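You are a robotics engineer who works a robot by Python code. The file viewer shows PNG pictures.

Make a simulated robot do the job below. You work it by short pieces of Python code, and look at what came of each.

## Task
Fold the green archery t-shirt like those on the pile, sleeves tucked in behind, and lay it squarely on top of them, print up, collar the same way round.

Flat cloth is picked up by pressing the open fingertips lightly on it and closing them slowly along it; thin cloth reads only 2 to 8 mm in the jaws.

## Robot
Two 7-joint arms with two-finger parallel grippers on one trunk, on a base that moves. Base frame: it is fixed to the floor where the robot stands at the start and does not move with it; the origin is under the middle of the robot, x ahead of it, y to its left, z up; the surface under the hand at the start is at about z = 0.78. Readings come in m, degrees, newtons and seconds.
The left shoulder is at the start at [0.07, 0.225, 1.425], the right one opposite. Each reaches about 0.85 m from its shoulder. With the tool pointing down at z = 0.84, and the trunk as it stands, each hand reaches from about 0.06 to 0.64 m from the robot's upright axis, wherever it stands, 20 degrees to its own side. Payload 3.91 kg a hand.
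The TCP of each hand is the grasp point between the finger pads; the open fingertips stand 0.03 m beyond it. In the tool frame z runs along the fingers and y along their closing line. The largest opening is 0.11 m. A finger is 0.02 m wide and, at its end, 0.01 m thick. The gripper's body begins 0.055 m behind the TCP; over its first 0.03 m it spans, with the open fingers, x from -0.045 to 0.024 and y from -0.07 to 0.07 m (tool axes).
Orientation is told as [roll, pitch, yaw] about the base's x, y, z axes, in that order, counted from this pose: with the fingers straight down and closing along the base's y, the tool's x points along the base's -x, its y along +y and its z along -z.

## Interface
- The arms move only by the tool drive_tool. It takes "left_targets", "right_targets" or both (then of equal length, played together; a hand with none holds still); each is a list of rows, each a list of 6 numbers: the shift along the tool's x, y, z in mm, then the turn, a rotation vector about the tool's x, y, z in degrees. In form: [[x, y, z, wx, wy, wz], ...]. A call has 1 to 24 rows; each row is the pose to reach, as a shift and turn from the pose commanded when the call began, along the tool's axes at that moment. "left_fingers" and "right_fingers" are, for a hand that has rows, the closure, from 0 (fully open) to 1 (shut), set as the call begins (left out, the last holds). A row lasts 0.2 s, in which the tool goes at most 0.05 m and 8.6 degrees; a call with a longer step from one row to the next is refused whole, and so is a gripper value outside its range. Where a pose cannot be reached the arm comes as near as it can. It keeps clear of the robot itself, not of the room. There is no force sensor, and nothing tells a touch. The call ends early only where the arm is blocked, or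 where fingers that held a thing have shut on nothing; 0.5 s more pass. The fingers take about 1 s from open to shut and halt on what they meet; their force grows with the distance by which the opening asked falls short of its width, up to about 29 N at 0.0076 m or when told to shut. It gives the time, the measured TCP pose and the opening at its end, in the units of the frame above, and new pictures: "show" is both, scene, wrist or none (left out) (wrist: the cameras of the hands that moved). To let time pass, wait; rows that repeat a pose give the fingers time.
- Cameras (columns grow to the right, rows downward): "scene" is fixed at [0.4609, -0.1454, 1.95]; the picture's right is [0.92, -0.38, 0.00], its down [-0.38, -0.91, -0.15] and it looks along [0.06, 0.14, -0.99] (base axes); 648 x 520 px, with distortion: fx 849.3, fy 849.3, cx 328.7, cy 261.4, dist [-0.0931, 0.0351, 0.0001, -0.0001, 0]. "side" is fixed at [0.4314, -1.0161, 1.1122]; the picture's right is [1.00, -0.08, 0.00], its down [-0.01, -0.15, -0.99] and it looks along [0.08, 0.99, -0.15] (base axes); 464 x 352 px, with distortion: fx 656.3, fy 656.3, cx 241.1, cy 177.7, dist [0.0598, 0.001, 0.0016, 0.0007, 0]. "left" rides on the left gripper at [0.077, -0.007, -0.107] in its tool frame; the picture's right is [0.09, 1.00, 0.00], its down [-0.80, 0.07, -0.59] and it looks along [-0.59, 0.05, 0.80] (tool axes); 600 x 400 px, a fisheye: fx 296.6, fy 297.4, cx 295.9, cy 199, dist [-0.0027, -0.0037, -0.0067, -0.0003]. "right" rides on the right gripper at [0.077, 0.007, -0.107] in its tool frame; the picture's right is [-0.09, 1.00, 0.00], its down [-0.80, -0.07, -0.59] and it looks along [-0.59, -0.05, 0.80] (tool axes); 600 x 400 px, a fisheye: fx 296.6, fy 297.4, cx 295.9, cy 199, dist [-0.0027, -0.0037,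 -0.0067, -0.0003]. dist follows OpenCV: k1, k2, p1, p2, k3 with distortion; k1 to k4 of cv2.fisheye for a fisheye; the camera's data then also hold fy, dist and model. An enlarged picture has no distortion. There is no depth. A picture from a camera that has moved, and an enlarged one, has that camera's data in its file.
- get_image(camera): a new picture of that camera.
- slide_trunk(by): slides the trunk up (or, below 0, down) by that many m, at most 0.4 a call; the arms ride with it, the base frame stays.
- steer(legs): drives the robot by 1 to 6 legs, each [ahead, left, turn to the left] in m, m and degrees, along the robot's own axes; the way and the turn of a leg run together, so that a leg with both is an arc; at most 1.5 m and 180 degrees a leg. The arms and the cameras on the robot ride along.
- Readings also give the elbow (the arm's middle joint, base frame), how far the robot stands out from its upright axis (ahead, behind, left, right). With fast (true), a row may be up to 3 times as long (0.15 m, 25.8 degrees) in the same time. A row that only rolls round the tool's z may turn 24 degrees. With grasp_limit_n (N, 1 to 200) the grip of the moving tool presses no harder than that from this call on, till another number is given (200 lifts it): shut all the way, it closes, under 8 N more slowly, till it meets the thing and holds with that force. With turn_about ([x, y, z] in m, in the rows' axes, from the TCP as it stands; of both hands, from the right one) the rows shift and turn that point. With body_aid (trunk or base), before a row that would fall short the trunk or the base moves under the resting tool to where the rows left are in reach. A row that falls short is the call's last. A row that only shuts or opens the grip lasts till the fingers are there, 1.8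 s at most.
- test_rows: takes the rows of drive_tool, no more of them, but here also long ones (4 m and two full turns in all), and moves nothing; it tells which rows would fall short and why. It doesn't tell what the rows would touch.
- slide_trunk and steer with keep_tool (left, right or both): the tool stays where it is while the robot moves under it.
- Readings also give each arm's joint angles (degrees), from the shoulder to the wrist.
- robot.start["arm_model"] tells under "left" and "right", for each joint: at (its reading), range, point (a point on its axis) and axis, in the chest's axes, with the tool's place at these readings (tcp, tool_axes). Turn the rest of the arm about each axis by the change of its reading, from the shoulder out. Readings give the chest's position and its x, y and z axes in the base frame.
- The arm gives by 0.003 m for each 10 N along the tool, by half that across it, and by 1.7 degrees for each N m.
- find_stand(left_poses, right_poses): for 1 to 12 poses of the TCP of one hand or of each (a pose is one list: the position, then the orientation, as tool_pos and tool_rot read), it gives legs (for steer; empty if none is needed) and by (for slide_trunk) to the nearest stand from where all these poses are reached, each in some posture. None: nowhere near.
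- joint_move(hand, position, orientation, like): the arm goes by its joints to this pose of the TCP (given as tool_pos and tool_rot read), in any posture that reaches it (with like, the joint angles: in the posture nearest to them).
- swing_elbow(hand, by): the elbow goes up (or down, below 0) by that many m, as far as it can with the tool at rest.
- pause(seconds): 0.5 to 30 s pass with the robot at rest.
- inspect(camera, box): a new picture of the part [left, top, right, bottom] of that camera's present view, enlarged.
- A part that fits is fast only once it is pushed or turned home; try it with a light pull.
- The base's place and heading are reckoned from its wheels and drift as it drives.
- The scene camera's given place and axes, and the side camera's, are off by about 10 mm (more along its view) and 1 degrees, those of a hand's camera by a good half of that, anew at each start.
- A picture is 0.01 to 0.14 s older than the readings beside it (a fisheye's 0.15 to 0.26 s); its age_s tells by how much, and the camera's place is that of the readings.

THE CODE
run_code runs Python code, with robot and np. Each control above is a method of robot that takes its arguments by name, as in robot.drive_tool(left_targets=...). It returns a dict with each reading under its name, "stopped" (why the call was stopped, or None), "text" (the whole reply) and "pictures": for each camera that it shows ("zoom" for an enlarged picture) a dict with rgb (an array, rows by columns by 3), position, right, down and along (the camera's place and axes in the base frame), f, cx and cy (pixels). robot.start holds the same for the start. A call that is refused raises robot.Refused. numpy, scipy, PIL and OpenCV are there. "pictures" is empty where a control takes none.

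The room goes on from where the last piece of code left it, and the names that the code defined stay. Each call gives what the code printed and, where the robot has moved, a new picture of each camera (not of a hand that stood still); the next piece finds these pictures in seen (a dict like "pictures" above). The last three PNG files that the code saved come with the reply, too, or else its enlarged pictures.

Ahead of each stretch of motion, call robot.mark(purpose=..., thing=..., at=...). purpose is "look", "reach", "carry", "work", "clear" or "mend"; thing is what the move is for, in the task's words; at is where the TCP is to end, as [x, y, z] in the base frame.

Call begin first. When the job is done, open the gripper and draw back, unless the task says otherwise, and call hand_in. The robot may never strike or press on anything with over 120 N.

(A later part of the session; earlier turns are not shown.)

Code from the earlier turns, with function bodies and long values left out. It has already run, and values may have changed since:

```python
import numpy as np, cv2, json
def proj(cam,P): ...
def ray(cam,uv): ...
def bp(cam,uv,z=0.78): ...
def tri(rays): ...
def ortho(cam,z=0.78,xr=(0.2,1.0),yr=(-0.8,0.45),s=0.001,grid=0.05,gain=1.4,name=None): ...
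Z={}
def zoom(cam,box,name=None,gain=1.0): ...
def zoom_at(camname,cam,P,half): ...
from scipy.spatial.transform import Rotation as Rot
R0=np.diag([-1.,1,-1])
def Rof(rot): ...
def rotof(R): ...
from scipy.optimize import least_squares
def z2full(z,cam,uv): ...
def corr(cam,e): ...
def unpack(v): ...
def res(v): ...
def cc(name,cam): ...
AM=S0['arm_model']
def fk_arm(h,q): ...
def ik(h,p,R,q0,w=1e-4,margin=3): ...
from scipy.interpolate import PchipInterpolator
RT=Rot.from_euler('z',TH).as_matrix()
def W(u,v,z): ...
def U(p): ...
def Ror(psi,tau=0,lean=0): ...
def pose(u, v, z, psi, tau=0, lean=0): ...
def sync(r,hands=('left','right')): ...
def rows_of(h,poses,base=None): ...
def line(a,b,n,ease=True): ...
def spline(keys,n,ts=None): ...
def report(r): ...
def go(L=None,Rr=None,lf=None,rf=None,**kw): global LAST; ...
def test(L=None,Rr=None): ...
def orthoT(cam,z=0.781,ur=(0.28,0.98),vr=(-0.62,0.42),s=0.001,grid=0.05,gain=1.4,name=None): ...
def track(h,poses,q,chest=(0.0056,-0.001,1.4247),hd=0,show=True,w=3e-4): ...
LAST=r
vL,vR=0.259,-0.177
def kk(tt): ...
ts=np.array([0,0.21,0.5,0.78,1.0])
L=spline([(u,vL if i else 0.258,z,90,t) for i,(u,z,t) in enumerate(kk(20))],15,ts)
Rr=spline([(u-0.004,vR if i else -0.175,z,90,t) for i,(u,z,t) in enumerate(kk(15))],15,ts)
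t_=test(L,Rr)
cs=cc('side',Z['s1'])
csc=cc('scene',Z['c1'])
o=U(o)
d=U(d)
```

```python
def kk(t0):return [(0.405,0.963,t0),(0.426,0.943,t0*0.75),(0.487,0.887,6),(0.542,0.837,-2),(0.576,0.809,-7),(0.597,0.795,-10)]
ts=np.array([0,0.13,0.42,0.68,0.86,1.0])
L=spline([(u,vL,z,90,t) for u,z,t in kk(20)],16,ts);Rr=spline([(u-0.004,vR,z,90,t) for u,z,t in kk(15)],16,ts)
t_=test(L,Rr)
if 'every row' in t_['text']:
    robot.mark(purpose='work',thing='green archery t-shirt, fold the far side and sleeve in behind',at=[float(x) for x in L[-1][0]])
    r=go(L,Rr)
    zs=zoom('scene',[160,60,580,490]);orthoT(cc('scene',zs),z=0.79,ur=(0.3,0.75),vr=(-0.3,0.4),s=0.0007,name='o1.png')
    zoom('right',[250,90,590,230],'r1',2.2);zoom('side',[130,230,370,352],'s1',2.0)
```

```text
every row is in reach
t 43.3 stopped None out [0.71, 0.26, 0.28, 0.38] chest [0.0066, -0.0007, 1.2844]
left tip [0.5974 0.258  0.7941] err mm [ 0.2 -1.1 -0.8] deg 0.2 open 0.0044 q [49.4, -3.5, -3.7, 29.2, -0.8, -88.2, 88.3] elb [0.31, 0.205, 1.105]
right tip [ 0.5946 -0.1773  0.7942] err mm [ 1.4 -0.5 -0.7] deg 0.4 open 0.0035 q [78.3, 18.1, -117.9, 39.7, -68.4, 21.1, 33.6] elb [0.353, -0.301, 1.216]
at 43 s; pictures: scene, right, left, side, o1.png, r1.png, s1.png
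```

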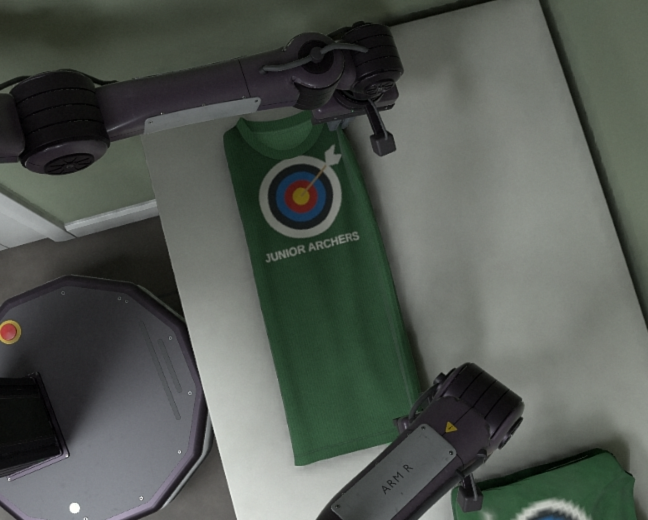

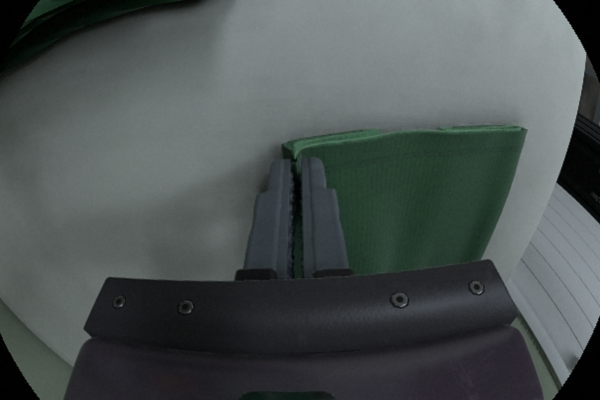

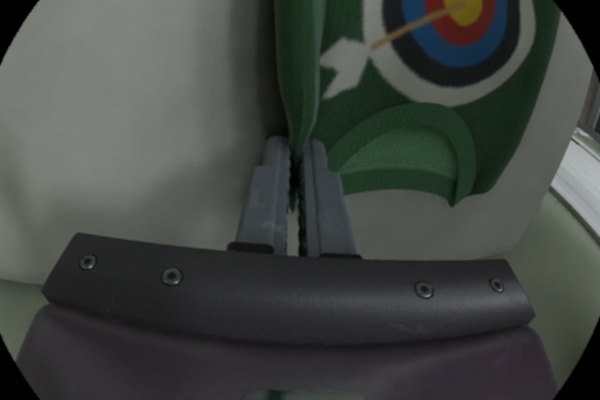

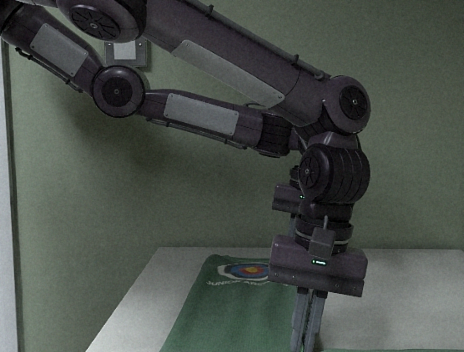

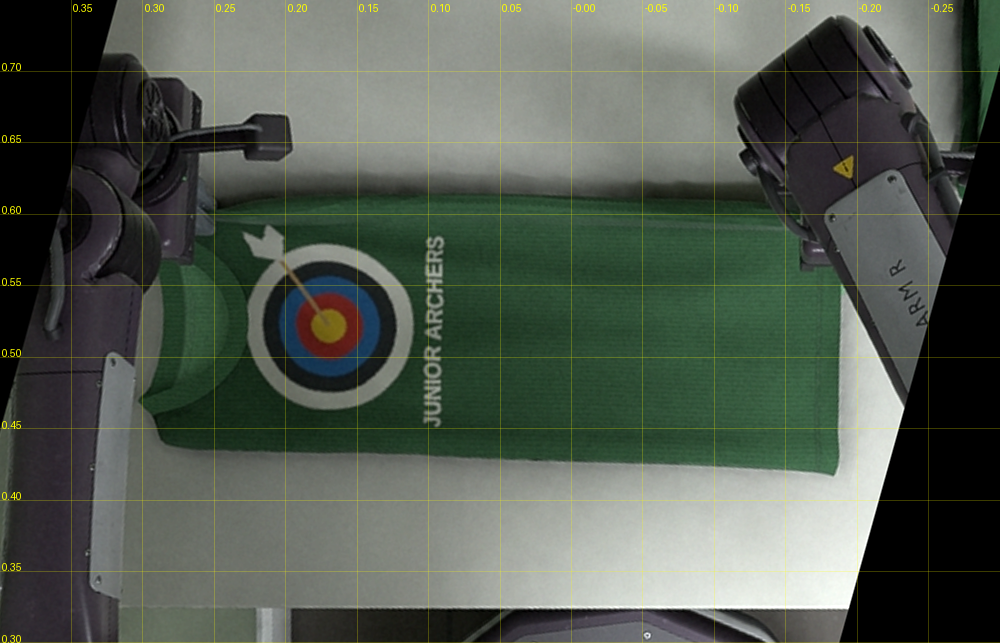

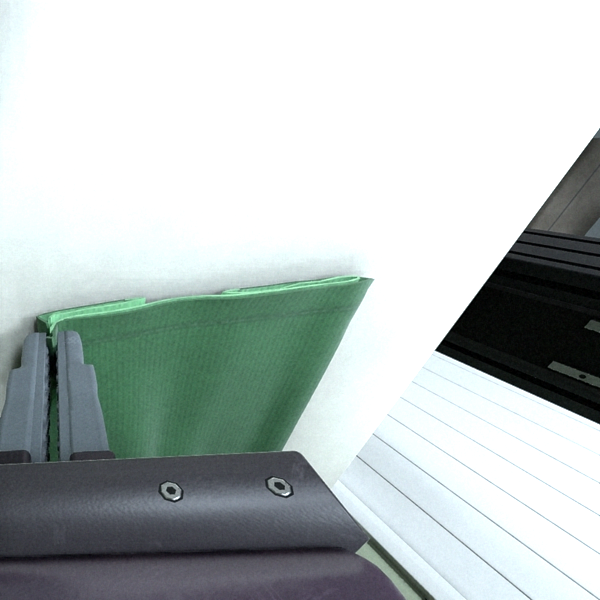

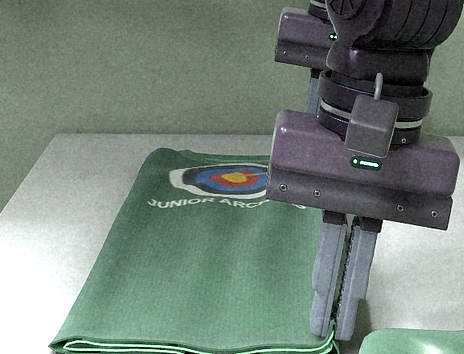

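```python
def pair(uc,vc,z,ang,tau=0,half=0.073,splay=0):
    # both fingertips either side of (uc,vc); ang 0: left hand nearer the robot; ang -90: left hand to the left
    out=[]
    for s,psi in((-1,0),(1,180)):
        Ra=Rot.from_euler('z',ang,degrees=True).as_matrix()
        Rl=Rot.from_euler('y',s*splay,degrees=True).as_matrix()@Rot.from_euler('z',psi,degrees=True).as_matrix()@R0
        R=RT@Ra@Rot.from_euler('x',tau,degrees=True).as_matrix()@Rl
        p=RT@(np.array([uc,vc,z])+Ra@[s*half,0,0])
        out.append((p-0.03*R[:,2],R))
    return out
def lines(a,b,n,**k):return [a_ for a_ in line(a,b,n,**k)]
a,b=pair(0.523,0.045,0.83,0)
print(U(a[0]),U(b[0]),U(pair(0.5,0,1,-90,30)[0][1][:,2]))
up=[pose(0.602,0.259,0.84,90,-8),pose(0.598,-0.177,0.84,90,-8)]
for splay in(0,5,10):
    seq=[pair(0.523,0.045,0.83,0,splay=splay),pair(0.523,0.045,0.782,0,splay=splay),pair(0.53,0.045,0.9,0,splay=splay),pair(0.55,0.04,1.04,0,splay=splay),pair(0.57,0.02,1.09,-45,15,splay=splay),pair(0.6,0.0,1.09,-90,30,splay=splay)]
    L=[up[0]]+line(up[0],seq[0][0],3)[:-1]+[s[0] for s in seq];Rr=[up[1]]+line(up[1],seq[0][1],3)[:-1]+[s[1] for s in seq]
    print('splay',splay);test(L,Rr)
    if splay==0:
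      for h,P in(('left',L),('right',Rr)):track(h,P,LAST[h+'_joint angles'],chest=LAST['chest position'])
```

```text
[0.45  0.045 0.86 ] [0.596 0.045 0.86 ] [ 0.5    0.    -0.866]
splay 0
left hand would fall short: row 6, 7, 8, 9 (row 6: the arm would meet the robot's body; short by 0.049 m and 0.0 degrees; another posture of the arm reaches the last pose; with body_aid the robot looks for a place from which the rows are in reach)
left [0.602 0.259 0.84 ] e 0.0 [ 47.  -3.  -3.  40.  -4. -95.  91.] elb [0.27 0.25 1.1 ]
left [0.558 0.197 0.837] e 0.0 [  33.   -6.   -7.   62.  -14. -101.   80.] elb [0.22 0.22 1.05]
left [0.494 0.108 0.833] e 0.0 [  18.   -9.  -16.   79.  -20. -103.   57.] elb [0.16 0.19 1.01]
left [0.45  0.045 0.83 ] e 0.0 [  11.  -10.  -24.   86.  -23. -102.   41.] elb [0.12 0.18 1.  ]
left [0.45  0.045 0.782] e 0.0 [ 12.  -8. -26.  79. -22. -94.  42.] elb [0.13 0.19 1.  ]
left [0.457 0.045 0.9  ] e 0.0 [  14.  -13.  -25.   93.  -14. -112.   33.] elb [0.14 0.17 1.01]
left [0.477 0.04  1.04 ] e 63.5 [  21.  -13.  -29.  103.    0. -112.   24.] elb [0.17 0.17 1.02]
left [0.518 0.072 1.09 ] e 61.8 [  33.   -5.  -34.  101.    0. -112.  -20.] elb [0.22 0.22 1.05]
left [0.6   0.073 1.09 ] e 0.0 [  36.  -10.  -24.   95.  -12. -104.  -59.] elb [0.24 0.2  1.06]
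right [ 0.598 -0.177  0.84 ] e 0.0 [  80.   23. -106.   45.  -76.   11.   31.] elb [ 0.39 -0.28  1.23]
right [ 0.597 -0.113  0.837] e 0.0 [  80.   16. -107.   45.  -74.   10.   12.] elb [ 0.39 -0.24  1.23]
right [ 0.597 -0.02   0.833] e 0.0 [  79.    3. -109.   39.  -72.    9.  -18.] elb [ 0.39 -0.18  1.22]
right [0.596 0.045 0.83 ] e 0.0 [  78.   -8. -112.   27.  -70.   12.  -42.] elb [ 0.37 -0.11  1.22]
right [0.596 0.045 0.782] e 0.0 [  72.  -17. -136.   16.  -58.   31.  -34.] elb [ 0.35 -0.08  1.18]
right [0.603 0.045 0.9  ] e 0.0 [  89.   -4. -117.   40.  -71.   19.  -34.] elb [ 0.39 -0.14  1.27]
right [0.623 0.04  1.04 ] e 0.0 [ 104.   -7. -121.   38.  -81.   35.  -39.] elb [ 0.38 -0.12  1.35]
right [ 0.622 -0.032  1.09 ] e 0.0 [ 106.   28. -100.   77.  -77.   11.   13.] elb [ 0.38 -0.3   1.36]
right [ 0.6   -0.073  1.09 ] e 0.0 [ 108.   36. -100.  102.  -78.  -14.   72.] elb [ 0.36 -0.34  1.36]
splay 5
left hand would fall short: row 7, 8, 9 (row 7: the arm would meet the robot's body; short by 0.142 m and 0.0 degrees; another posture of the arm reaches the last pose; with body_aid the robot looks for a place from which the rows are in reach)
right hand would fall short: row 5 (row 5: joint 3 at its end (1 is at the shoulder); short by 0.03 m and 0.0 degrees; another posture of the arm reaches the last pose; with body_aid the robot looks for a place from which the rows are in reach)
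splay 10
left hand would fall short: row 7, 8, 9 (row 7: the arm would meet the robot's body; short by 0.094 m and 0.0 degrees; another posture of the arm reaches the last pose; with body_aid the robot looks for a place from which the rows are in reach)
right hand would fall short: row 4, 5, 6, 7 (row 4: joint 3 at its end (1 is at the shoulder); short by 0.032 m and 14.0 degrees; another posture of the arm reaches the last pose; with body_aid the robot looks for a place from which the rows are in reach)
at 43 s; pictures: scene, side
```

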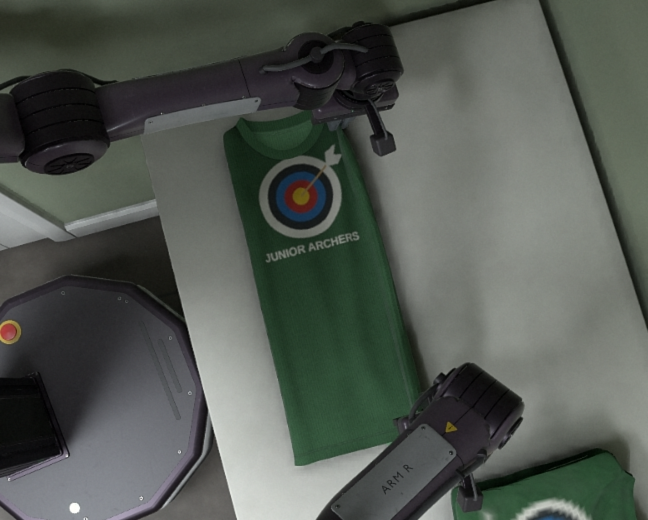

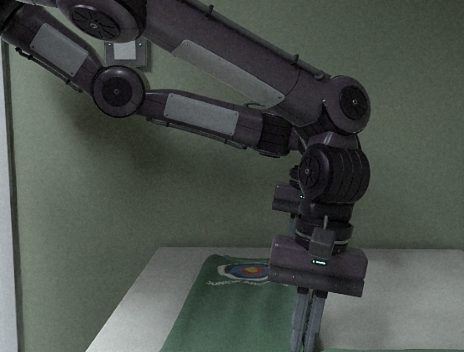

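```python
H=0.077
for dT in (0.08,0.11,0.15):
    seq=[pair(0.523,0.045,0.83,0,half=H),pair(0.523,0.045,0.780,0,half=H),pair(0.528,0.04,0.825,-3,half=H),pair(0.548,0.01,0.825+(0.265-dT)*0.35,-25,3,half=H),pair(0.59,0.0,0.825+(0.265-dT)*0.7,-55,15,half=H),pair(0.66,0.0,1.09-dT,-80,30,half=H),pair(0.74,-0.02,1.09-dT,-90,40,half=H)]
    L=[up[0]]+line(up[0],seq[0][0],3)[:-1]+[s[0] for s in seq];Rr=[up[1]]+line(up[1],seq[0][1],3)[:-1]+[s[1] for s in seq]
    print('dT',dT);test(L,Rr)
    q={h:track(h,P,LAST[h+'_joint angles'],chest=LAST['chest position'],show=(dT==0.11))[-1][0] for h,P in(('left',L),('right',Rr))}
    for ub in(0.0,0.03):
        vb=-0.30
        seq2=[pair(0.84,-0.375-vb,1.07-dT,-90,45,half=H),pair(0.73,-0.375-vb,0.95-dT,-90,50,half=H),pair(0.62,-0.375-vb,0.853-dT,-90,60,half=H),pair(0.56,-0.375-vb,0.89-dT,-90,60,half=H)]
        sh=W(ub,0,0)
        print(' ub',ub);test(L+[(s[0][0]-sh,s[0][1]) for s in seq2],Rr+[(s[1][0]-sh,s[1][1]) for s in seq2])
        for i,h in enumerate(('left','right')):
            o=track(h,[(s[i][0]-sh,s[i][1]) for s in seq2],q[h],chest=LAST['chest position'],show=False);print('   ',h,[(round(e*1000),int(q_[3])) for q_,e,_ in o])
```

```text
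dT 0.08
left hand would fall short: row 7, 8, 9, 10 (row 7: the arm would meet the robot's body; short by 0.07 m and 22.0 degrees; another posture of the arm reaches the last pose; with body_aid the robot looks for a place from which the rows are in reach)
 ub 0.0
left hand would fall short: row 7, 8, 9, 10, 11, 12 (row 7: the arm would meet the robot's body; short by 0.07 m and 22.0 degrees; another posture of the arm reaches the last pose; with body_aid the robot looks for a place from which the rows are in reach)
    left [(34, 13), (0, 41), (0, 53), (0, 75)]
    right [(0, 48), (0, 77), (0, 80), (0, 96)]
 ub 0.03
left hand would fall short: row 7, 8, 9, 10, 11, 12 (row 7: the arm would meet the robot's body; short by 0.07 m and 22.0 degrees; another posture of the arm reaches the last pose; with body_aid the robot looks for a place from which the rows are in reach)
    left [(10, 16), (0, 52), (0, 60), (0, 79)]
    right [(0, 61), (0, 84), (0, 84), (0, 99)]
dT 0.11
left hand would fall short: row 7, 8, 9, 10 (row 7: the arm would meet the robot's body; short by 0.06 m and 22.0 degrees; another posture of the arm reaches the last pose; with body_aid the robot looks for a place from which the rows are in reach)
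left [0.602 0.259 0.84 ] e 0.0 [ 47.  -3.  -3.  40.  -4. -95.  91.] elb [0.27 0.25 1.1 ]
left [0.556 0.197 0.837] e 0.0 [  32.   -6.   -7.   62.  -15. -101.   80.] elb [0.22 0.22 1.04]
left [0.492 0.108 0.833] e 0.0 [  18.   -9.  -16.   80.  -21. -103.   57.] elb [0.16 0.19 1.01]
left [0.446 0.045 0.83 ] e 0.0 [  11.  -10.  -24.   87.  -24. -102.   42.] elb [0.12 0.18 1.  ]
left [0.446 0.045 0.78 ] e 0.0 [ 11.  -7. -27.  80. -23. -94.  43.] elb [0.12 0.19 1.  ]
left [0.451 0.044 0.825] e 0.0 [  11.  -10.  -26.   86.  -18. -101.   35.] elb [0.13 0.18 1.  ]
left [0.478 0.043 0.879] e 0.0 [  18.  -13.  -25.   85.  -22. -108.   16.] elb [0.16 0.17 1.01]
left [0.546 0.063 0.934] e 0.0 [  29.  -10.  -27.   82.  -28. -106.   -7.] elb [0.21 0.19 1.04]
left [0.647 0.076 0.98 ] e 0.0 [ 40.  -3. -31.  76. -31. -87. -26.] elb [0.25 0.23 1.07]
left [0.74  0.057 0.98 ] e 0.0 [ 54.  -3. -42.  55. -25. -62. -32.] elb [0.29 0.24 1.12]
right [ 0.598 -0.177  0.84 ] e 0.0 [  80.   23. -106.   45.  -76.   11.   31.] elb [ 0.39 -0.28  1.23]
right [ 0.599 -0.113  0.837] e 0.0 [  80.   16. -108.   45.  -74.   10.   12.] elb [ 0.39 -0.24  1.23]
right [ 0.599 -0.02   0.833] e 0.0 [  79.    3. -110.   38.  -72.   10.  -18.] elb [ 0.39 -0.17  1.22]
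right [0.6   0.045 0.83 ] e 0.0 [  77.  -10. -114.   23.  -70.   14.  -44.] elb [ 0.37 -0.11  1.21]
right [0.6   0.045 0.78 ] e 0.0 [  72.  -17. -143.   16.  -54.   37.  -29.] elb [ 0.35 -0.08  1.18]
right [0.605 0.036 0.825] e 0.0 [  79.   -9. -124.   28.  -64.   22.  -34.] elb [ 0.37 -0.11  1.22]
right [ 0.618 -0.023  0.879] e 0.0 [  89.   10. -117.   53.  -64.   16.  -10.] elb [ 0.4  -0.21  1.27]
right [ 0.634 -0.063  0.934] e 0.0 [ 83.  31. -92.  73. -68.  -7.  13.] elb [ 0.38 -0.32  1.25]
right [ 0.673 -0.076  0.98 ] e 0.0 [ 83.  36. -89.  83. -63. -25.  38.] elb [ 0.37 -0.34  1.26]
right [ 0.74  -0.097  0.98 ] e 0.0 [ 83.  33. -93.  74. -52. -32.  39.] elb [ 0.38 -0.33  1.25]
 ub 0.0
left hand would fall short: row 7, 8, 9, 10, 11, 12 (row 7: the arm would meet the robot's body; short by 0.06 m and 22.0 degrees; another posture of the arm reaches the last pose; with body_aid the robot looks for a place from which the rows are in reach)
    left [(39, 12), (0, 30), (0, 44), (0, 68)]
    right [(0, 45), (0, 72), (0, 73), (0, 90)]
 ub 0.03
left hand would fall short: row 7, 8, 9, 10, 11, 12 (row 7: the arm would meet the robot's body; short by 0.06 m and 22.0 degrees; another posture of the arm reaches the last pose; with body_aid the robot looks for a place from which the rows are in reach)
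    left [(16, 15), (0, 46), (0, 51), (0, 71)]
    right [(0, 58), (0, 80), (0, 77), (0, 93)]
dT 0.15
left hand would fall short: row 7, 8, 9, 10 (row 7: the arm would meet the robot's body; short by 0.048 m and 22.0 degrees; another posture of the arm reaches the last pose; with body_aid the robot looks for a place from which the rows are in reach)
 ub 0.0
left hand would fall short: row 7, 8, 9, 10, 11, 12, 13 (row 7: the arm would meet the robot's body; short by 0.048 m and 22.0 degrees; another posture of the arm reaches the last pose; with body_aid the robot looks for a place from which the rows are in reach)
    left [(49, 11), (4, 11), (0, 18), (0, 55)]
    right [(0, 40), (0, 64), (0, 61), (0, 80)]
 ub 0.03
left hand would fall short: row 7, 8, 9, 10, 11, 12 (row 7: the arm would meet the robot's body; short by 0.048 m and 22.0 degrees; another posture of the arm reaches the last pose; with body_aid the robot looks for a place from which the rows are in reach)
    left [(25, 13), (0, 35), (0, 34), (0, 61)]
    right [(0, 54), (0, 72), (0, 66), (0, 83)]
at 43 s; pictures: scene, side
```

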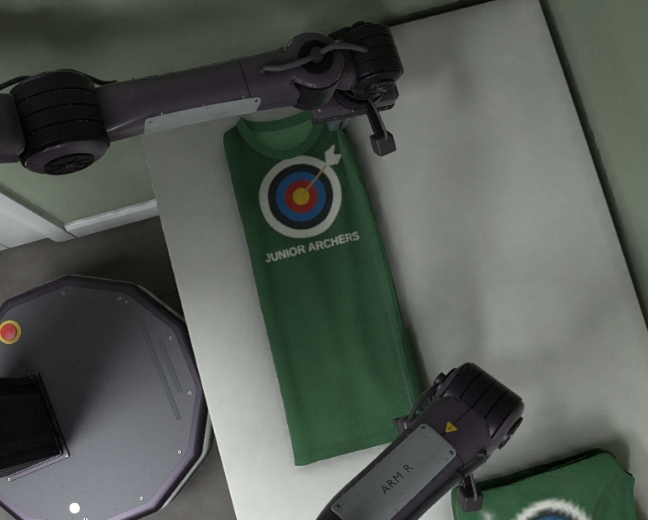

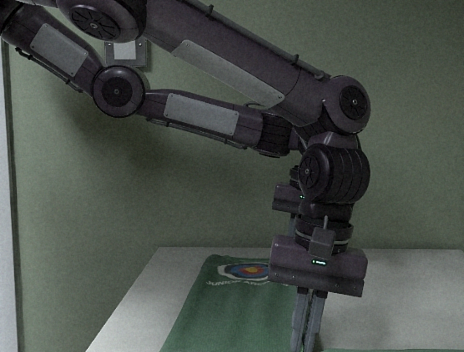

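```python
dT=0.15
def pspl(keys,n,ts=None,dz=0):
    K=np.array(keys,float)
    if ts is None:
        d=np.r_[0,np.cumsum(np.linalg.norm(np.diff(K[:,:3],axis=0),axis=1)+0.003*np.linalg.norm(np.diff(K[:,3:5],axis=0),axis=1))];ts=d/d[-1]
    f=PchipInterpolator(ts,K);o=[]
    for t in np.arange(1,n+1)/n:
        k=f(t);o.append(pair(k[0],k[1],k[2]-dz,k[3],k[4],half=H))
    return [s[0] for s in o],[s[1] for s in o]
g0=pair(0.523,0.045,0.83,0,half=H);g1=pair(0.523,0.045,0.78,0,half=H)
preL=[up[0]]+line(up[0],g0[0],3)+[g1[0]];preR=[up[1]]+line(up[1],g0[1],3)+[g1[1]]
for keys in ([(0.523,0.045,0.93,0,0),(0.523,0.02,0.99,0,0),(0.535,-0.04,1.025,-3,0),(0.575,-0.11,1.035,-15,0),(0.61,-0.14,1.04,-35,3),(0.645,-0.13,1.055,-60,15),(0.69,-0.09,1.09,-82.6,45)],
             [(0.523,0.045,0.93,0,0),(0.525,0.02,0.98,0,0),(0.545,-0.05,1.01,-3,0),(0.585,-0.12,1.02,-15,0),(0.62,-0.15,1.025,-35,3),(0.65,-0.14,1.05,-60,18),(0.69,-0.09,1.09,-82.6,45)]):
    L,Rr=pspl(keys,16,dz=dT);test(preL+L,preR+Rr)
    for h,P in(('left',preL+L),('right',preR+Rr)):
        o=track(h,P,LAST[h+'_joint angles'],chest=LAST['chest position'],show=False);print(h,[(i+1,round(e*1000),*[int(x) for x in q_[3:]]) for i,(q_,e,_) in enumerate(o)][4:])
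```

```text
left hand would fall short: row 7, 8, 9, 10, 11, 12, 13, 14, 15, 16, 17, 18, 19, 20, 21 (row 7: the arm would meet the robot's body; short by 0.024 m and 0.0 degrees; another posture of the arm reaches the last pose; with body_aid the robot looks for a place from which the rows are in reach)
left [(5, 0, 79, -23, -93, 43), (6, 0, 84, -20, -100, 41), (7, 0, 86, -9, -103, 35), (8, 0, 82, 1, -105, 28), (9, 0, 77, 9, -104, 22), (10, 3, 69, 20, -102, 10), (11, 19, 69, 12, -99, 13), (12, 31, 68, 4, -97, 13), (13, 38, 65, -5, -94, 13), (14, 39, 61, -14, -92, 12), (15, 33, 56, -23, -89, 10), (16, 24, 50, -30, -86, 8), (17, 13, 45, -29, -83, 2), (18, 0, 42, -28, -80, -1), (19, 0, 47, -31, -75, -1), (20, 0, 54, -30, -70, 0), (21, 0, 61, -24, -65, 1)]
right [(5, 0, 15, -54, 36, -29), (6, 0, 32, -64, 18, -37), (7, 0, 44, -66, 14, -35), (8, 0, 51, -67, 14, -34), (9, 0, 52, -67, 14, -35), (10, 0, 50, -67, 16, -34), (11, 0, 47, -66, 20, -32), (12, 0, 44, -64, 23, -29), (13, 0, 43, -63, 25, -23), (14, 0, 43, -63, 24, -17), (15, 0, 47, -63, 16, -11), (16, 0, 54, -63, 6, -4), (17, 0, 62, -60, 0, 2), (18, 0, 71, -55, -7, 9), (19, 0, 79, -49, -14, 16), (20, 0, 85, -41, -23, 20), (21, 0, 91, -31, -32, 21)]
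left hand would fall short: row 7, 8, 9, 10, 11, 12, 13, 14, 15, 16, 17, 18, 19, 20, 21 (row 7: the arm would meet the robot's body; short by 0.031 m and 0.0 degrees; another posture of the arm reaches the last pose; with body_aid the robot looks for a place from which the rows are in reach)
left [(5, 0, 79, -23, -93, 43), (6, 0, 84, -18, -99, 40), (7, 0, 83, -8, -102, 35), (8, 0, 77, 0, -102, 30), (9, 0, 70, 7, -100, 23), (10, 14, 68, 6, -98, 21), (11, 29, 67, -3, -94, 26), (12, 39, 63, -15, -91, 30), (13, 36, 33, -76, -36, 96), (14, 40, 33, -71, -54, 74), (15, 37, 40, -55, -74, 43), (16, 27, 47, -30, -83, 12), (17, 15, 45, -26, -81, 3), (18, 2, 42, -24, -79, -2), (19, 0, 48, -26, -75, -2), (20, 0, 54, -26, -70, -1), (21, 0, 61, -22, -65, -2)]
right [(5, 0, 15, -54, 36, -29), (6, 0, 34, -62, 21, -33), (7, 0, 44, -62, 19, -32), (8, 0, 48, -63, 19, -33), (9, 0, 48, -63, 19, -34), (10, 0, 46, -62, 22, -34), (11, 0, 43, -60, 27, -31), (12, 0, 40, -57, 32, -25), (13, 0, 39, -55, 33, -19), (14, 0, 39, -55, 32, -12), (15, 0, 45, -58, 21, -9), (16, 0, 55, -58, 9, -4), (17, 0, 65, -54, 1, 3), (18, 0, 73, -49, -5, 10), (19, 0, 80, -44, -13, 16), (20, 0, 86, -38, -22, 20), (21, 0, 91, -31, -31, 22)]
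at 43 s; pictures: scene, side
```

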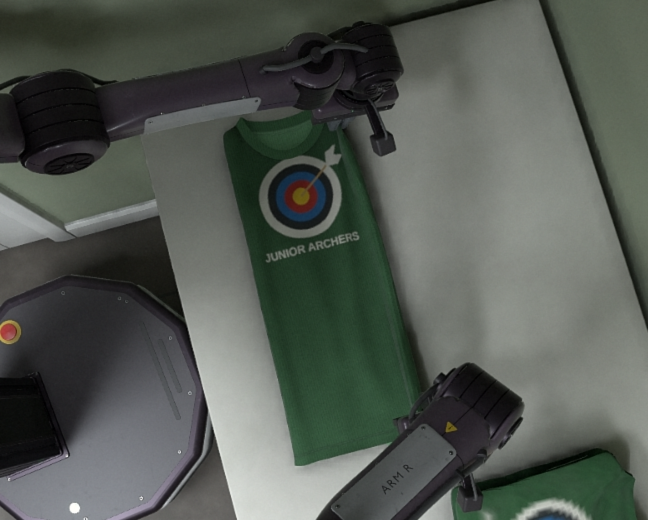

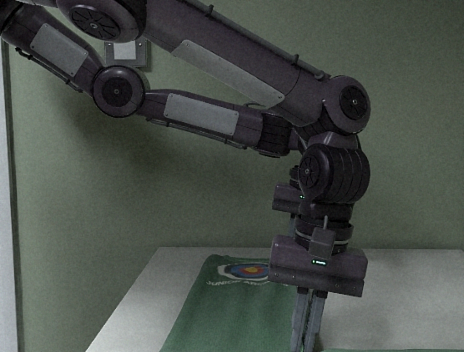

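```python
import re
def quiet(L=None,Rr=None):
    a={}
    if L is not None:a['left_targets']=rows_of('left',L)
    if Rr is not None:a['right_targets']=rows_of('right',Rr)
    return robot.test_rows(**a)['text']
for psi in(60,40,30,15,0,-15,-30,-45):
    zs_=np.arange(0.76,0.94,0.01)
    P=[pose(0.55,0.28,0.78,90),pose(0.5,0.29,0.72,90),pose(0.5,0.29,0.72,psi+7.4)]+[pose(0.5,0.29,z,psi+7.4) for z in zs_]
    t=quiet(P);m=re.search(r'row (\d+):',t)
    o=track('left',P,LAST['left_joint angles'],chest=LAST['chest position'],show=False)
    if m:
        i=int(m.group(1))-1;print(psi,i,zs_[i-3] if i>=3 else None,o[i][0].round(0),t[t.find('(row'):][:80])
    else:print(psi,'ok',o[-1][0].round(0))
```

```text
60 ok [  20.   -0.   -0.   95.    0. -112.   60.]
40 ok [  20.   -0.   -0.   95.    0. -112.   40.]
30 20 0.9300000000000002 [  20.   -0.   -0.   95.    0. -112.   30.] (row 21: the arm would meet the robot's body; short by 0.004 m and 0.0 degrees; 
15 ok [  20.   -0.   -0.   95.    0. -112.   15.]
0 ok [  20.   -0.   -0.   95.    0. -112.    0.]
-15 ok [  20.   -0.   -0.   95.    0. -112.  -15.]
-30 ok [  20.   -0.   -0.   95.    0. -112.  -30.]
-45 ok [  20.   -0.   -0.   95.    0. -112.  -45.]
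at 43 s; pictures: scene, side
```

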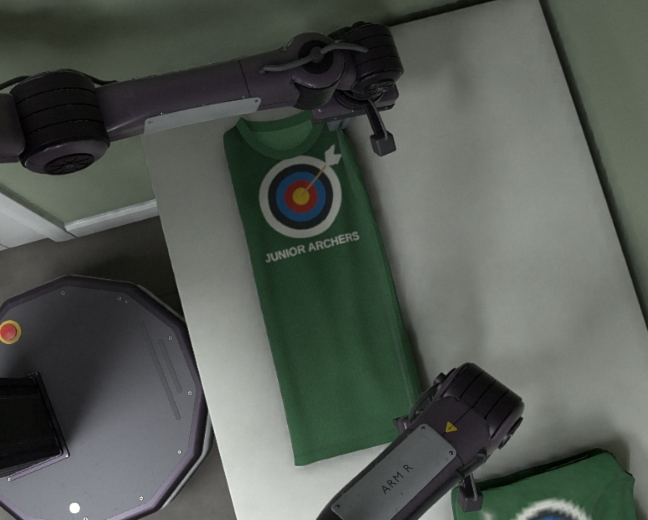

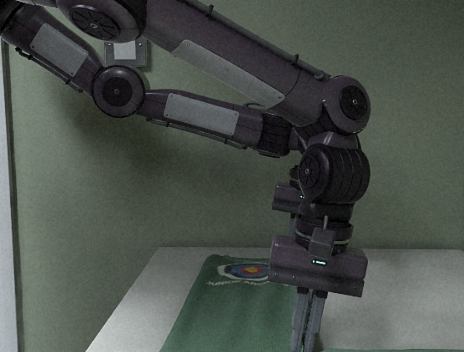

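```python
def mk(H_,keys,dz=0):
    seq=[pair(*k[:2],k[2]-dz,*k[3:],half=H_) for k in keys]
    return [up[0]]+line(up[0],seq[0][0],3)[:-1]+[s[0] for s in seq],[up[1]]+line(up[1],seq[0][1],3)[:-1]+[s[1] for s in seq]
keys=[(0.523,0.045,0.83,0,0),(0.523,0.045,0.78,0,0),(0.523,0.045,0.82,0,0),(0.523,0.045,0.84,0,0),(0.523,0.045,0.86,0,0),(0.523,0.045,0.88,0,0),(0.523,0.045,0.90,0,0),(0.523,0.045,0.92,0,0)]
L,Rr=mk(0.077,keys)
print('left only:',quiet(L));print('right only:',quiet(None,Rr));print('both:',quiet(L,Rr))
print('right away:',quiet(L,[pose(0.5,-0.35,0.9,90)]*len(L)))
L2=[(p-W(0.03,0,0),R) if i>2 else (p,R) for i,(p,R) in enumerate(L)];print('left nearer:',quiet(L2,Rr))
L2=[(p+W(0.06,0,0),R) if i>2 else (p,R) for i,(p,R) in enumerate(L)];print('left overlapping right:',quiet(L2,Rr))
```

```text
left only: left hand would fall short: row 9, 10, 11 (row 9: the arm would meet the robot's body; short by 0.02 m and 0.0 degrees; another posture of the arm reaches the last pose; with body_aid the robot looks for a place from which the rows are in reach)
right only: every row is in reach
both: left hand would fall short: row 9, 10, 11 (row 9: the arm would meet the robot's body; short by 0.02 m and 0.0 degrees; another posture of the arm reaches the last pose; with body_aid the robot looks for a place from which the rows are in reach)
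right away: left hand would fall short: row 8, 9, 10, 11 (row 8: the arm would meet the robot's body; short by 0.005 m and 0.0 degrees; another posture of the arm reaches the last pose; with body_aid the robot looks for a place from which the rows are in reach)
left nearer: left hand would fall short: row 10, 11 (row 10: the arm would meet the robot's body; short by 0.019 m and 0.0 degrees; another posture of the arm reaches the last pose; with body_aid the robot looks for a place from which the rows are in reach)
left overlapping right: left hand would fall short: row 4, 5, 6, 7, 8, 9, 10, 11 (row 4: the arm would meet the robot's body; short by 0.032 m and 14.0 degrees; another posture of the arm reaches the last pose; with body_aid the robot looks for a place from which the rows are in reach)
right hand would fall short: row 5 (row 5: the arm would meet the other arm; short by 0.033 m and 0.0 degrees; another posture of the arm reaches the last pose; with body_aid the robot looks for a place from which the rows are in reach)
at 43 s; pictures: scene, side
```

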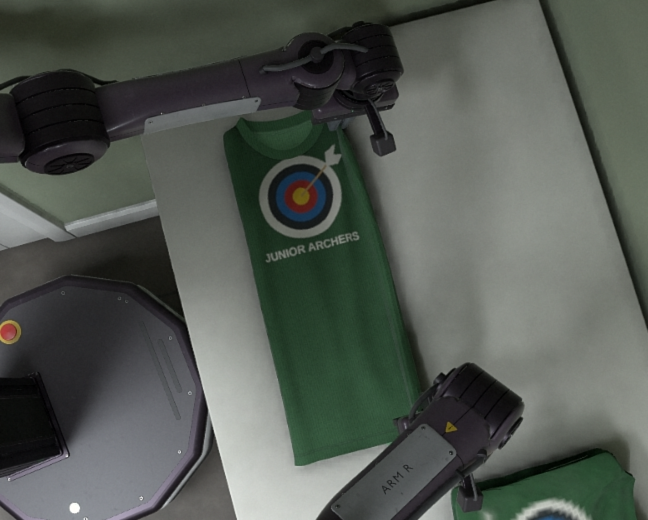

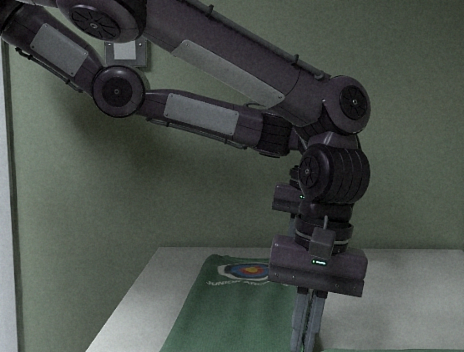

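```python
for keys in ([(0.523,0.045,0.93,0,0),(0.515,0.055,0.98,0,0),(0.505,0.07,1.025,-6,0),(0.51,0.075,1.045,-30,3),(0.55,0.065,1.06,-55,15),(0.62,0.06,1.08,-75,35),(0.70,0.07,1.10,-82.6,50)],
             [(0.523,0.045,0.93,0,0),(0.523,0.055,0.98,0,0),(0.525,0.065,1.02,-8,0),(0.535,0.07,1.035,-30,3),(0.57,0.07,1.05,-55,15),(0.63,0.07,1.075,-75,35),(0.70,0.085,1.10,-82.6,50)]):
    L,Rr=pspl(keys,16,dz=dT);test(preL+L,preR+Rr)
    for h,P in(('left',preL+L),('right',preR+Rr)):
        o=track(h,P,LAST[h+'_joint angles'],chest=LAST['chest position'],show=False);print(h,[(i+1,round(e*1000),*[int(x) for x in q_[1:]]) for i,(q_,e,_) in enumerate(o)][4:])
```

```text
left hand would fall short: row 8, 9, 10, 11, 12, 13, 14, 15, 16, 17, 18, 19, 20, 21 (row 8: the arm would meet the robot's body; short by 0.028 m and 5.0 degrees; another posture of the arm reaches the last pose; with body_aid the robot looks for a place from which the rows are in reach)
left [(5, 0, -7, -26, 79, -23, -93, 43), (6, 0, -9, -23, 87, -24, -100, 41), (7, 0, -10, -21, 94, -24, -106, 37), (8, 0, -8, -22, 99, -16, -110, 25), (9, 0, -6, -24, 101, -8, -111, 10), (10, 0, -2, -26, 101, 0, -111, -6), (11, 0, -2, -26, 101, -2, -111, -14), (12, 0, -1, -27, 99, -5, -109, -19), (13, 0, 0, -28, 97, -7, -106, -23), (14, 0, 2, -30, 96, -8, -102, -27), (15, 0, 4, -32, 95, -10, -98, -29), (16, 0, 7, -34, 94, -11, -92, -30), (17, 0, 10, -37, 93, -12, -86, -31), (18, 0, 12, -40, 91, -10, -80, -32), (19, 0, 14, -43, 88, -7, -73, -34), (20, 0, 14, -45, 85, -4, -67, -37), (21, 0, 14, -47, 80, 0, -61, -40)]
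right [(5, 0, -17, -142, 15, -54, 36, -29), (6, 0, -11, -117, 23, -67, 16, -40), (7, 0, -7, -102, 30, -74, 3, -41), (8, 0, -3, -98, 37, -77, 0, -34), (9, 0, 0, -95, 43, -78, -2, -24), (10, 0, 6, -90, 51, -79, -6, -11), (11, 0, 11, -84, 58, -80, -11, -2), (12, 0, 16, -78, 64, -80, -18, 4), (13, 0, 21, -74, 70, -78, -22, 10), (14, 0, 25, -73, 76, -74, -26, 16), (15, 0, 28, -73, 81, -70, -29, 21), (16, 0, 31, -74, 84, -65, -34, 25), (17, 0, 32, -76, 87, -59, -38, 27), (18, 0, 33, -77, 88, -53, -42, 27), (19, 0, 33, -78, 87, -46, -45, 25), (20, 0, 32, -80, 85, -39, -47, 22), (21, 0, 30, -82, 82, -31, -49, 18)]
left hand would fall short: row 8, 9, 10, 11, 12, 13, 14, 15, 16, 17, 18, 19, 20, 21 (row 8: the arm would meet the robot's body; short by 0.023 m and 5.0 degrees; another posture of the arm reaches the last pose; with body_aid the robot looks for a place from which the rows are in reach)
left [(5, 0, -7, -26, 79, -23, -93, 43), (6, 0, -8, -24, 86, -20, -100, 38), (7, 0, -10, -22, 90, -20, -105, 35), (8, 0, -11, -20, 93, -21, -108, 27), (9, 0, -10, -18, 94, -22, -109, 18), (10, 0, -10, -16, 94, -24, -110, 7), (11, 0, -9, -16, 93, -26, -110, 0), (12, 0, -7, -17, 91, -28, -108, -4), (13, 0, -4, -19, 90, -30, -104, -8), (14, 0, -1, -22, 90, -32, -101, -11), (15, 0, 1, -25, 89, -34, -96, -12), (16, 0, 5, -29, 89, -34, -90, -13), (17, 0, 10, -34, 88, -32, -83, -13), (18, 0, 14, -40, 88, -25, -77, -18), (19, 0, 16, -44, 86, -19, -71, -22), (20, 0, 18, -47, 84, -14, -65, -26), (21, 0, 18, -49, 81, -8, -60, -30)]
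right [(5, 0, -17, -142, 15, -54, 36, -29), (6, 0, -15, -124, 16, -66, 23, -40), (7, 0, -13, -111, 19, -72, 13, -44), (8, 0, -9, -104, 25, -75, 7, -38), (9, 0, -4, -100, 31, -76, 3, -29), (10, 0, 1, -91, 39, -77, -4, -18), (11, 0, 7, -80, 46, -80, -14, -11), (12, 0, 12, -72, 53, -80, -22, -4), (13, 0, 17, -67, 61, -78, -27, 2), (14, 0, 21, -66, 67, -75, -30, 8), (15, 0, 24, -65, 74, -70, -34, 13), (16, 0, 27, -67, 79, -65, -38, 18), (17, 0, 29, -68, 82, -59, -41, 20), (18, 0, 30, -70, 84, -53, -45, 20), (19, 0, 30, -72, 84, -46, -48, 19), (20, 0, 29, -74, 83, -38, -50, 16), (21, 0, 27, -77, 80, -30, -51, 13)]
at 43 s; pictures: scene, side
```

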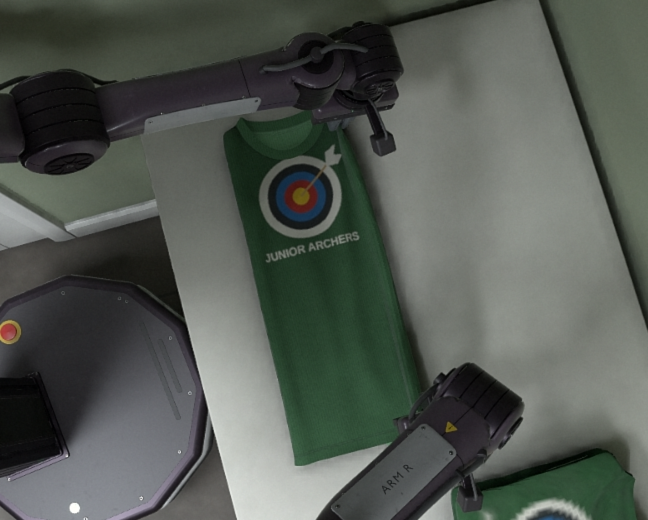

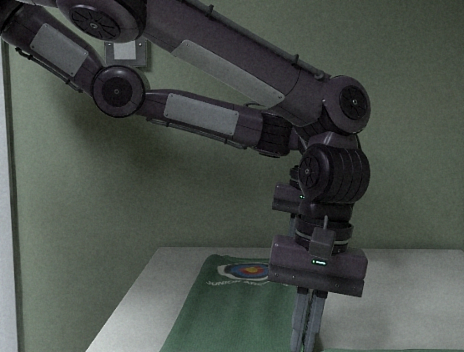

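```python
def ik3(h,p,R,q0,q3,chest):
    rg=np.array(AM[h]['range']);lo=rg[:,0]+1;hi=rg[:,1]-1;q0=np.clip(q0,lo+.01,hi-.01)
    def f(q):
        a,B,_=fk_arm(h,q);return np.r_[a-(p-chest),0.2*cv2.Rodrigues(B@R.T)[0].ravel(),0.1*np.radians(q[2]-q3)]
    s=least_squares(f,q0,bounds=(lo,hi),max_nfev=200);return s.x,np.linalg.norm(s.fun[:6]),fk_arm(h,s.x)[2][3]+chest
ch=np.array(LAST['chest position'])
for nm,P in [('hover',pair(0.523,0.045,0.85,0,half=H)[0]),('grasp',pair(0.523,0.045,0.78,0,half=H)[0]),('lifted',pair(0.523,0.03,0.88,0,half=H)[0]),('turn45',pair(0.56,-0.02,0.9,-45,8,half=H)[0]),('turned',pair(0.68,-0.05,0.94,-82.6,45,half=H)[0])]:
    for q3 in(-5,-20,-35,-45,-55,-65):
        q,e,el=ik3('left',*P,np.array([20,0,q3,85,0,-100,20.]),q3,ch);print(nm,round(e*1000,1),q.round(0),U(el).round(3))
# wall distance from the left camera's earlier views
print([U(bp(cc('scene',seen['scene']),uv,0.779)) for uv in[(200,76),(400,24),(200,70),(400,16)]])
```

```text
hover 1.5 [  13.  -22.   -7.   82.  -67. -111.   70.] [0.138 0.129 1.02 ]
hover 0.0 [  11.  -14.  -20.   88.  -34. -106.   48.] [0.124 0.165 1.004]
hover 0.0 [  13.   -6.  -35.   90.   11. -105.   18.] [0.13  0.201 0.999]
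hover 0.0 [  18.   -3.  -45.   87.   41. -107.   -3.] [0.152 0.216 1.006]
hover 0.0 [  26.   -2.  -55.   82.   68. -112.  -21.] [0.185 0.226 1.021]
hover 6.1 [  29.   -1.  -61.   80.   78. -114.  -27.] [0.199 0.231 1.029]
grasp 12.9 [ 21. -15. -11.  65. -83. -99.  91.] [0.171 0.169 1.021]
grasp 0.0 [ 17. -10. -20.  72. -62. -93.  77.] [0.153 0.19  1.009]
grasp 0.0 [ 11.  -7. -35.  80.  16. -94.  12.] [0.121 0.196 0.997]
grasp 3.0 [ 17. -11. -43.  71.  67. -94. -30.] [0.151 0.175 1.011]
grasp 13.1 [ 22. -11. -49.  66.  83. -99. -41.] [0.172 0.177 1.02 ]
grasp 20.9 [  24.   -8.  -55.   67.   83. -103.  -37.] [0.179 0.19  1.021]
lifted 4.9 [  12.  -22.  -12.   87.  -53. -113.   60.] [0.133 0.127 1.018]
lifted 0.0 [  12.  -17.  -20.   90.  -35. -111.   49.] [0.129 0.148 1.01 ]
lifted 0.0 [  15.   -8.  -35.   92.    6. -109.   23.] [0.139 0.191 1.003]
lifted 0.0 [  20.   -4.  -45.   90.   34. -110.    5.] [0.16  0.212 1.009]
lifted 1.4 [  26.   -2.  -54.   86.   57. -114.  -10.] [0.187 0.226 1.022]
lifted 9.9 [  28.   -1.  -59.   86.   65. -114.  -14.] [0.196 0.231 1.027]
turn45 4.5 [  26.  -22.  -11.   73.  -68. -112.   32.] [0.194 0.136 1.045]
turn45 0.0 [  24.  -17.  -20.   79.  -46. -109.   17.] [0.186 0.156 1.032]
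turn45 0.0 [  24.   -9.  -35.   83.   -4. -106.  -13.] [0.185 0.191 1.024]
turn45 0.0 [  28.   -6.  -45.   82.   26. -107.  -34.] [0.199 0.205 1.03 ]
turn45 0.0 [  35.   -6.  -55.   76.   56. -111.  -55.] [0.224 0.21  1.047]
turn45 4.0 [  39.   -6.  -62.   72.   72. -114.  -67.] [0.242 0.211 1.062]
turned 20.1 [  25.  -22.  -26.   70.   40.  -52. -104.] [0.19  0.13  1.044]
turned 9.3 [  27.  -22.  -29.   68.   44.  -52. -104.] [0.196 0.13  1.048]
turned 0.0 [ 29. -20. -35.  66.  47. -54. -99.] [0.205 0.139 1.05 ]
turned 0.0 [ 33. -11. -45.  68.  37. -62. -80.] [0.22  0.183 1.048]
turned 0.0 [ 40.  -1. -55.  72.  12. -69. -47.] [0.244 0.239 1.063]
turned 0.0 [ 52.   5. -65.  70. -23. -67.  -3.] [0.281 0.273 1.108]
[array([0.4287, 0.3826, 0.779 ]), array([0.7304, 0.3832, 0.779 ]), array([0.4309, 0.3915, 0.779 ]), array([0.734 , 0.3952, 0.779 ])]
at 43 s; pictures: none, as the robot has not moved
```

```python
zs_=np.arange(0.78,0.95,0.01)
for (u,v) in[(0.446,0.045),(0.446,0.12),(0.52,0.045),(0.52,0.12)]:
  for psi in(60,20,0,-20,-45,-80):
    P=[up[0]]+line(up[0],pose(u,v,0.78,psi),4)+[pose(u,v,z,psi) for z in zs_]
    t=quiet(P);m=re.search(r'row (\d+):',t)
    if m:
        i=int(m.group(1))-1;print(u,v,psi,'row',i+1,round(zs_[i-5],2) if i>=5 else None,t[t.find('(row'):][:70])
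    else:print(u,v,psi,'ok')
```

```text
0.446 0.045 60 row 21 0.93 (row 21: joint 6 at its end (1 is at the shoulder); short by 0.01 m an
0.446 0.045 20 row 21 0.93 (row 21: joint 6 at its end (1 is at the shoulder); short by 0.01 m an
0.446 0.045 0 row 14 0.86 (row 14: the arm would meet the robot's body; short by 0.004 m and 0.0
0.446 0.045 -20 row 9 0.81 (row 9: the arm would meet the robot's body; short by 0.009 m and 0.0 
0.446 0.045 -45 row 7 0.79 (row 7: the arm would meet the robot's body; short by 0.009 m and 0.0 
0.446 0.045 -80 row 5 None (row 5: the arm would meet the robot's body; short by 0.057 m and 35.0
0.446 0.12 60 row 20 0.92 (row 20: joint 6 at its end (1 is at the shoulder); short by 0.008 m a
0.446 0.12 20 row 20 0.92 (row 20: joint 6 at its end (1 is at the shoulder); short by 0.008 m a
0.446 0.12 0 row 13 0.85 (row 13: the arm would meet the robot's body; short by 0.006 m and 0.0
0.446 0.12 -20 row 8 0.8 (row 8: the arm would meet the robot's body; short by 0.005 m and 0.0 
0.446 0.12 -45 row 5 None (row 5: the arm would meet the robot's body; short by 0.016 m and 10.0
0.446 0.12 -80 row 4 None (row 4: the arm would meet the robot's body; short by 0.022 m and 17.0
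0.52 0.045 60 row 12 0.84 (row 12: the arm would meet the robot's body; short by 0.01 m and 0.0 
0.52 0.045 20 row 12 0.84 (row 12: the arm would meet the robot's body; short by 0.009 m and 0.0
0.52 0.045 0 ok
0.52 0.045 -20 ok
0.52 0.045 -45 row 12 0.84 (row 12: the arm would meet the robot's body; short by 0.009 m and 0.0
0.52 0.045 -80 ok
0.52 0.12 60 ok
0.52 0.12 20 ok
0.52 0.12 0 row 10 0.82 (row 10: the arm would meet the robot's body; short by 0.008 m and 0.0
0.52 0.12 -20 row 10 0.82 (row 10: the arm would meet the robot's body; short by 0.005 m and 0.0
0.52 0.12 -45 ok
0.52 0.12 -80 ok
at 43 s; pictures: scene, side
```

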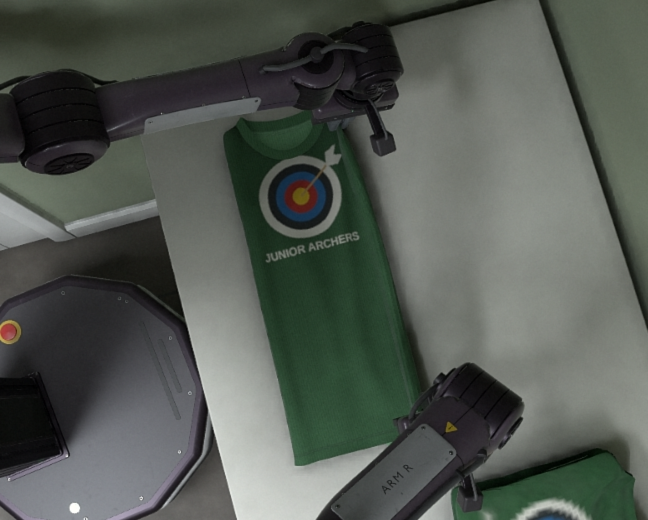

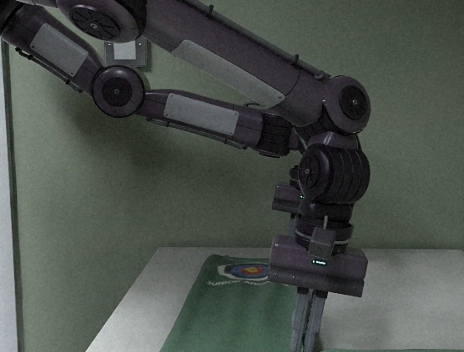

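```python
def Ra_(ax,a):return Rot.from_euler(ax,a,degrees=True).as_matrix()
def pair2(uc,vc,z,ang,tau=0,slope=0,lean=0,half=None):
    half=half or H;out=[]
    B=Ra_('z',ang)@Ra_('y',-slope)@Ra_('x',tau)
    for s,psi,l in((-1,0,lean),(1,180,0)):
        R=RT@B@Ra_('y',-l)@Ra_('z',psi)@R0
        p=RT@(np.array([uc,vc,z])+B@[s*half,0,0])
        out.append((p-0.03*R[:,2],R))
    return out
def pspl2(keys,n,ts=None,dz=0,half=None):
    K=np.array(keys,float)
    if ts is None:
        d=np.r_[0,np.cumsum(np.linalg.norm(np.diff(K[:,:3],axis=0),axis=1)+0.003*np.linalg.norm(np.diff(K[:,3:],axis=0),axis=1))];ts=d/d[-1]
    f=PchipInterpolator(ts,K);o=[]
    for t in np.arange(1,n+1)/n:
        k=f(t);o.append(pair2(k[0],k[1],k[2]-dz,*k[3:],half=half))
    return [s[0] for s in o],[s[1] for s in o]
dT=0.155
for l0,sl,l1 in[(8,0,8),(8,6,8),(8,10,8),(8,14,8),(8,8,16),(8,10,20)]:
    g0=pair2(0.523,0.045,0.83,0,lean=l0);g1=pair2(0.523,0.045,0.78,0,lean=l0)
    preL=[up[0]]+line(up[0],g0[0],3)+[g1[0]];preR=[up[1]]+line(up[1],g0[1],3)+[g1[1]]
    keys=[(0.523,0.045,0.935,0,0,0,l0),(0.53,0.04,0.98,0,0,sl*0.5,(l0+l1)/2),(0.545,0.035,1.02,-12,0,sl,l1),(0.565,0.03,1.025,-35,3,sl,l1),(0.60,0.025,1.035,-58,18,sl*0.7,l1),(0.65,0.02,1.065,-75,38,sl*0.2,(l0+l1)/2),(0.70,0.02,1.10,-82.6,50,0,l0)]
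    L,Rr=pspl2(keys,18,dz=dT);print(l0,sl,l1,quiet(preL+L,preR+Rr)[:330])
    o=track('left',preL+L,LAST['left_joint angles'],chest=LAST['chest position'],show=False);print([(i+1,round(e*1000),*[int(x) for x in q_[[1,4,5,6]]]) for i,(q_,e,_) in enumerate(o)][4::2])
```

```text
8 0 8 left hand would fall short: row 10, 11, 12, 13, 14, 15, 16, 17, 18 (row 10: the arm would meet the robot's body; short by 0.013 m and 8.0 degrees; another posture of the arm reaches the last pose; with body_aid the robot looks for a place from which the rows are in reach)
[(5, 0, 0, -20, -87, 47), (7, 0, -4, -18, -96, 41), (9, 0, -8, -20, -99, 26), (11, 0, -9, -25, -99, 9), (13, 0, -8, -30, -96, -1), (15, 0, -2, -32, -90, -6), (17, 0, 4, -31, -81, -9), (19, 0, 10, -25, -71, -14), (21, 0, 13, -16, -63, -22), (23, 0, 13, -9, -55, -30)]
8 6 8 every row is in reach
[(5, 0, 0, -20, -87, 47), (7, 0, -2, -37, -91, 61), (9, 0, -4, -40, -92, 46), (11, 0, -8, -44, -92, 27), (13, 0, -7, -46, -90, 12), (15, 0, 0, -46, -84, 7), (17, 0, 6, -42, -76, 3), (19, 0, 12, -31, -68, -5), (21, 0, 15, -20, -61, -15), (23, 0, 15, -12, -54, -25)]
8 10 8 every row is in reach
[(5, 0, 0, -20, -87, 47), (7, 0, 0, -42, -88, 67), (9, 0, 0, -46, -87, 58), (11, 0, -3, -49, -86, 36), (13, 0, -5, -52, -85, 19), (15, 0, 1, -51, -80, 13), (17, 0, 8, -45, -73, 8), (19, 0, 13, -34, -67, -1), (21, 0, 16, -21, -61, -13), (23, 0, 15, -13, -54, -23)]
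8 14 8 every row is in reach
[(5, 0, 0, -20, -87, 47), (7, 0, 2, -45, -85, 73), (9, 0, 7, -50, -80, 71), (11, 0, 3, -55, -77, 50), (13, 0, 1, -61, -75, 34), (15, 0, 6, -57, -72, 25), (17, 0, 11, -49, -68, 15), (19, 0, 15, -36, -64, 3), (21, 0, 17, -23, -60, -9), (23, 0, 16, -14, -54, -20)]
8 8 16 every row is in reach
[(5, 0, 0, -20, -87, 47), (7, 0, 3, -46, -85, 75), (9, 0, 9, -51, -79, 74), (11, 0, 6, -59, -75, 55), (13, 0, 3, -63, -72, 36), (15, 0, 9, -58, -67, 25), (17, 0, 13, -49, -62, 14), (19, 0, 16, -36, -61, 0), (21, 0, 17, -23, -58, -12), (23, 0, 15, -12, -54, -24)]
8 10 20 every row is in reach
[(5, 0, 0, -20, -87, 47), (7, 0, 7, -35, -82, 71), (9, 0, 19, -36, -73, 74), (11, 0, 17, -45, -65, 56), (13, 0, 13, -56, -60, 40), (15, 0, 15, -53, -57, 27), (17, 0, 17, -46, -56, 14), (19, 0, 17, -36, -57, 0), (21, 0, 17, -23, -56, -13), (23, 0, 15, -12, -54, -25)]
at 43 s; pictures: scene, side
```

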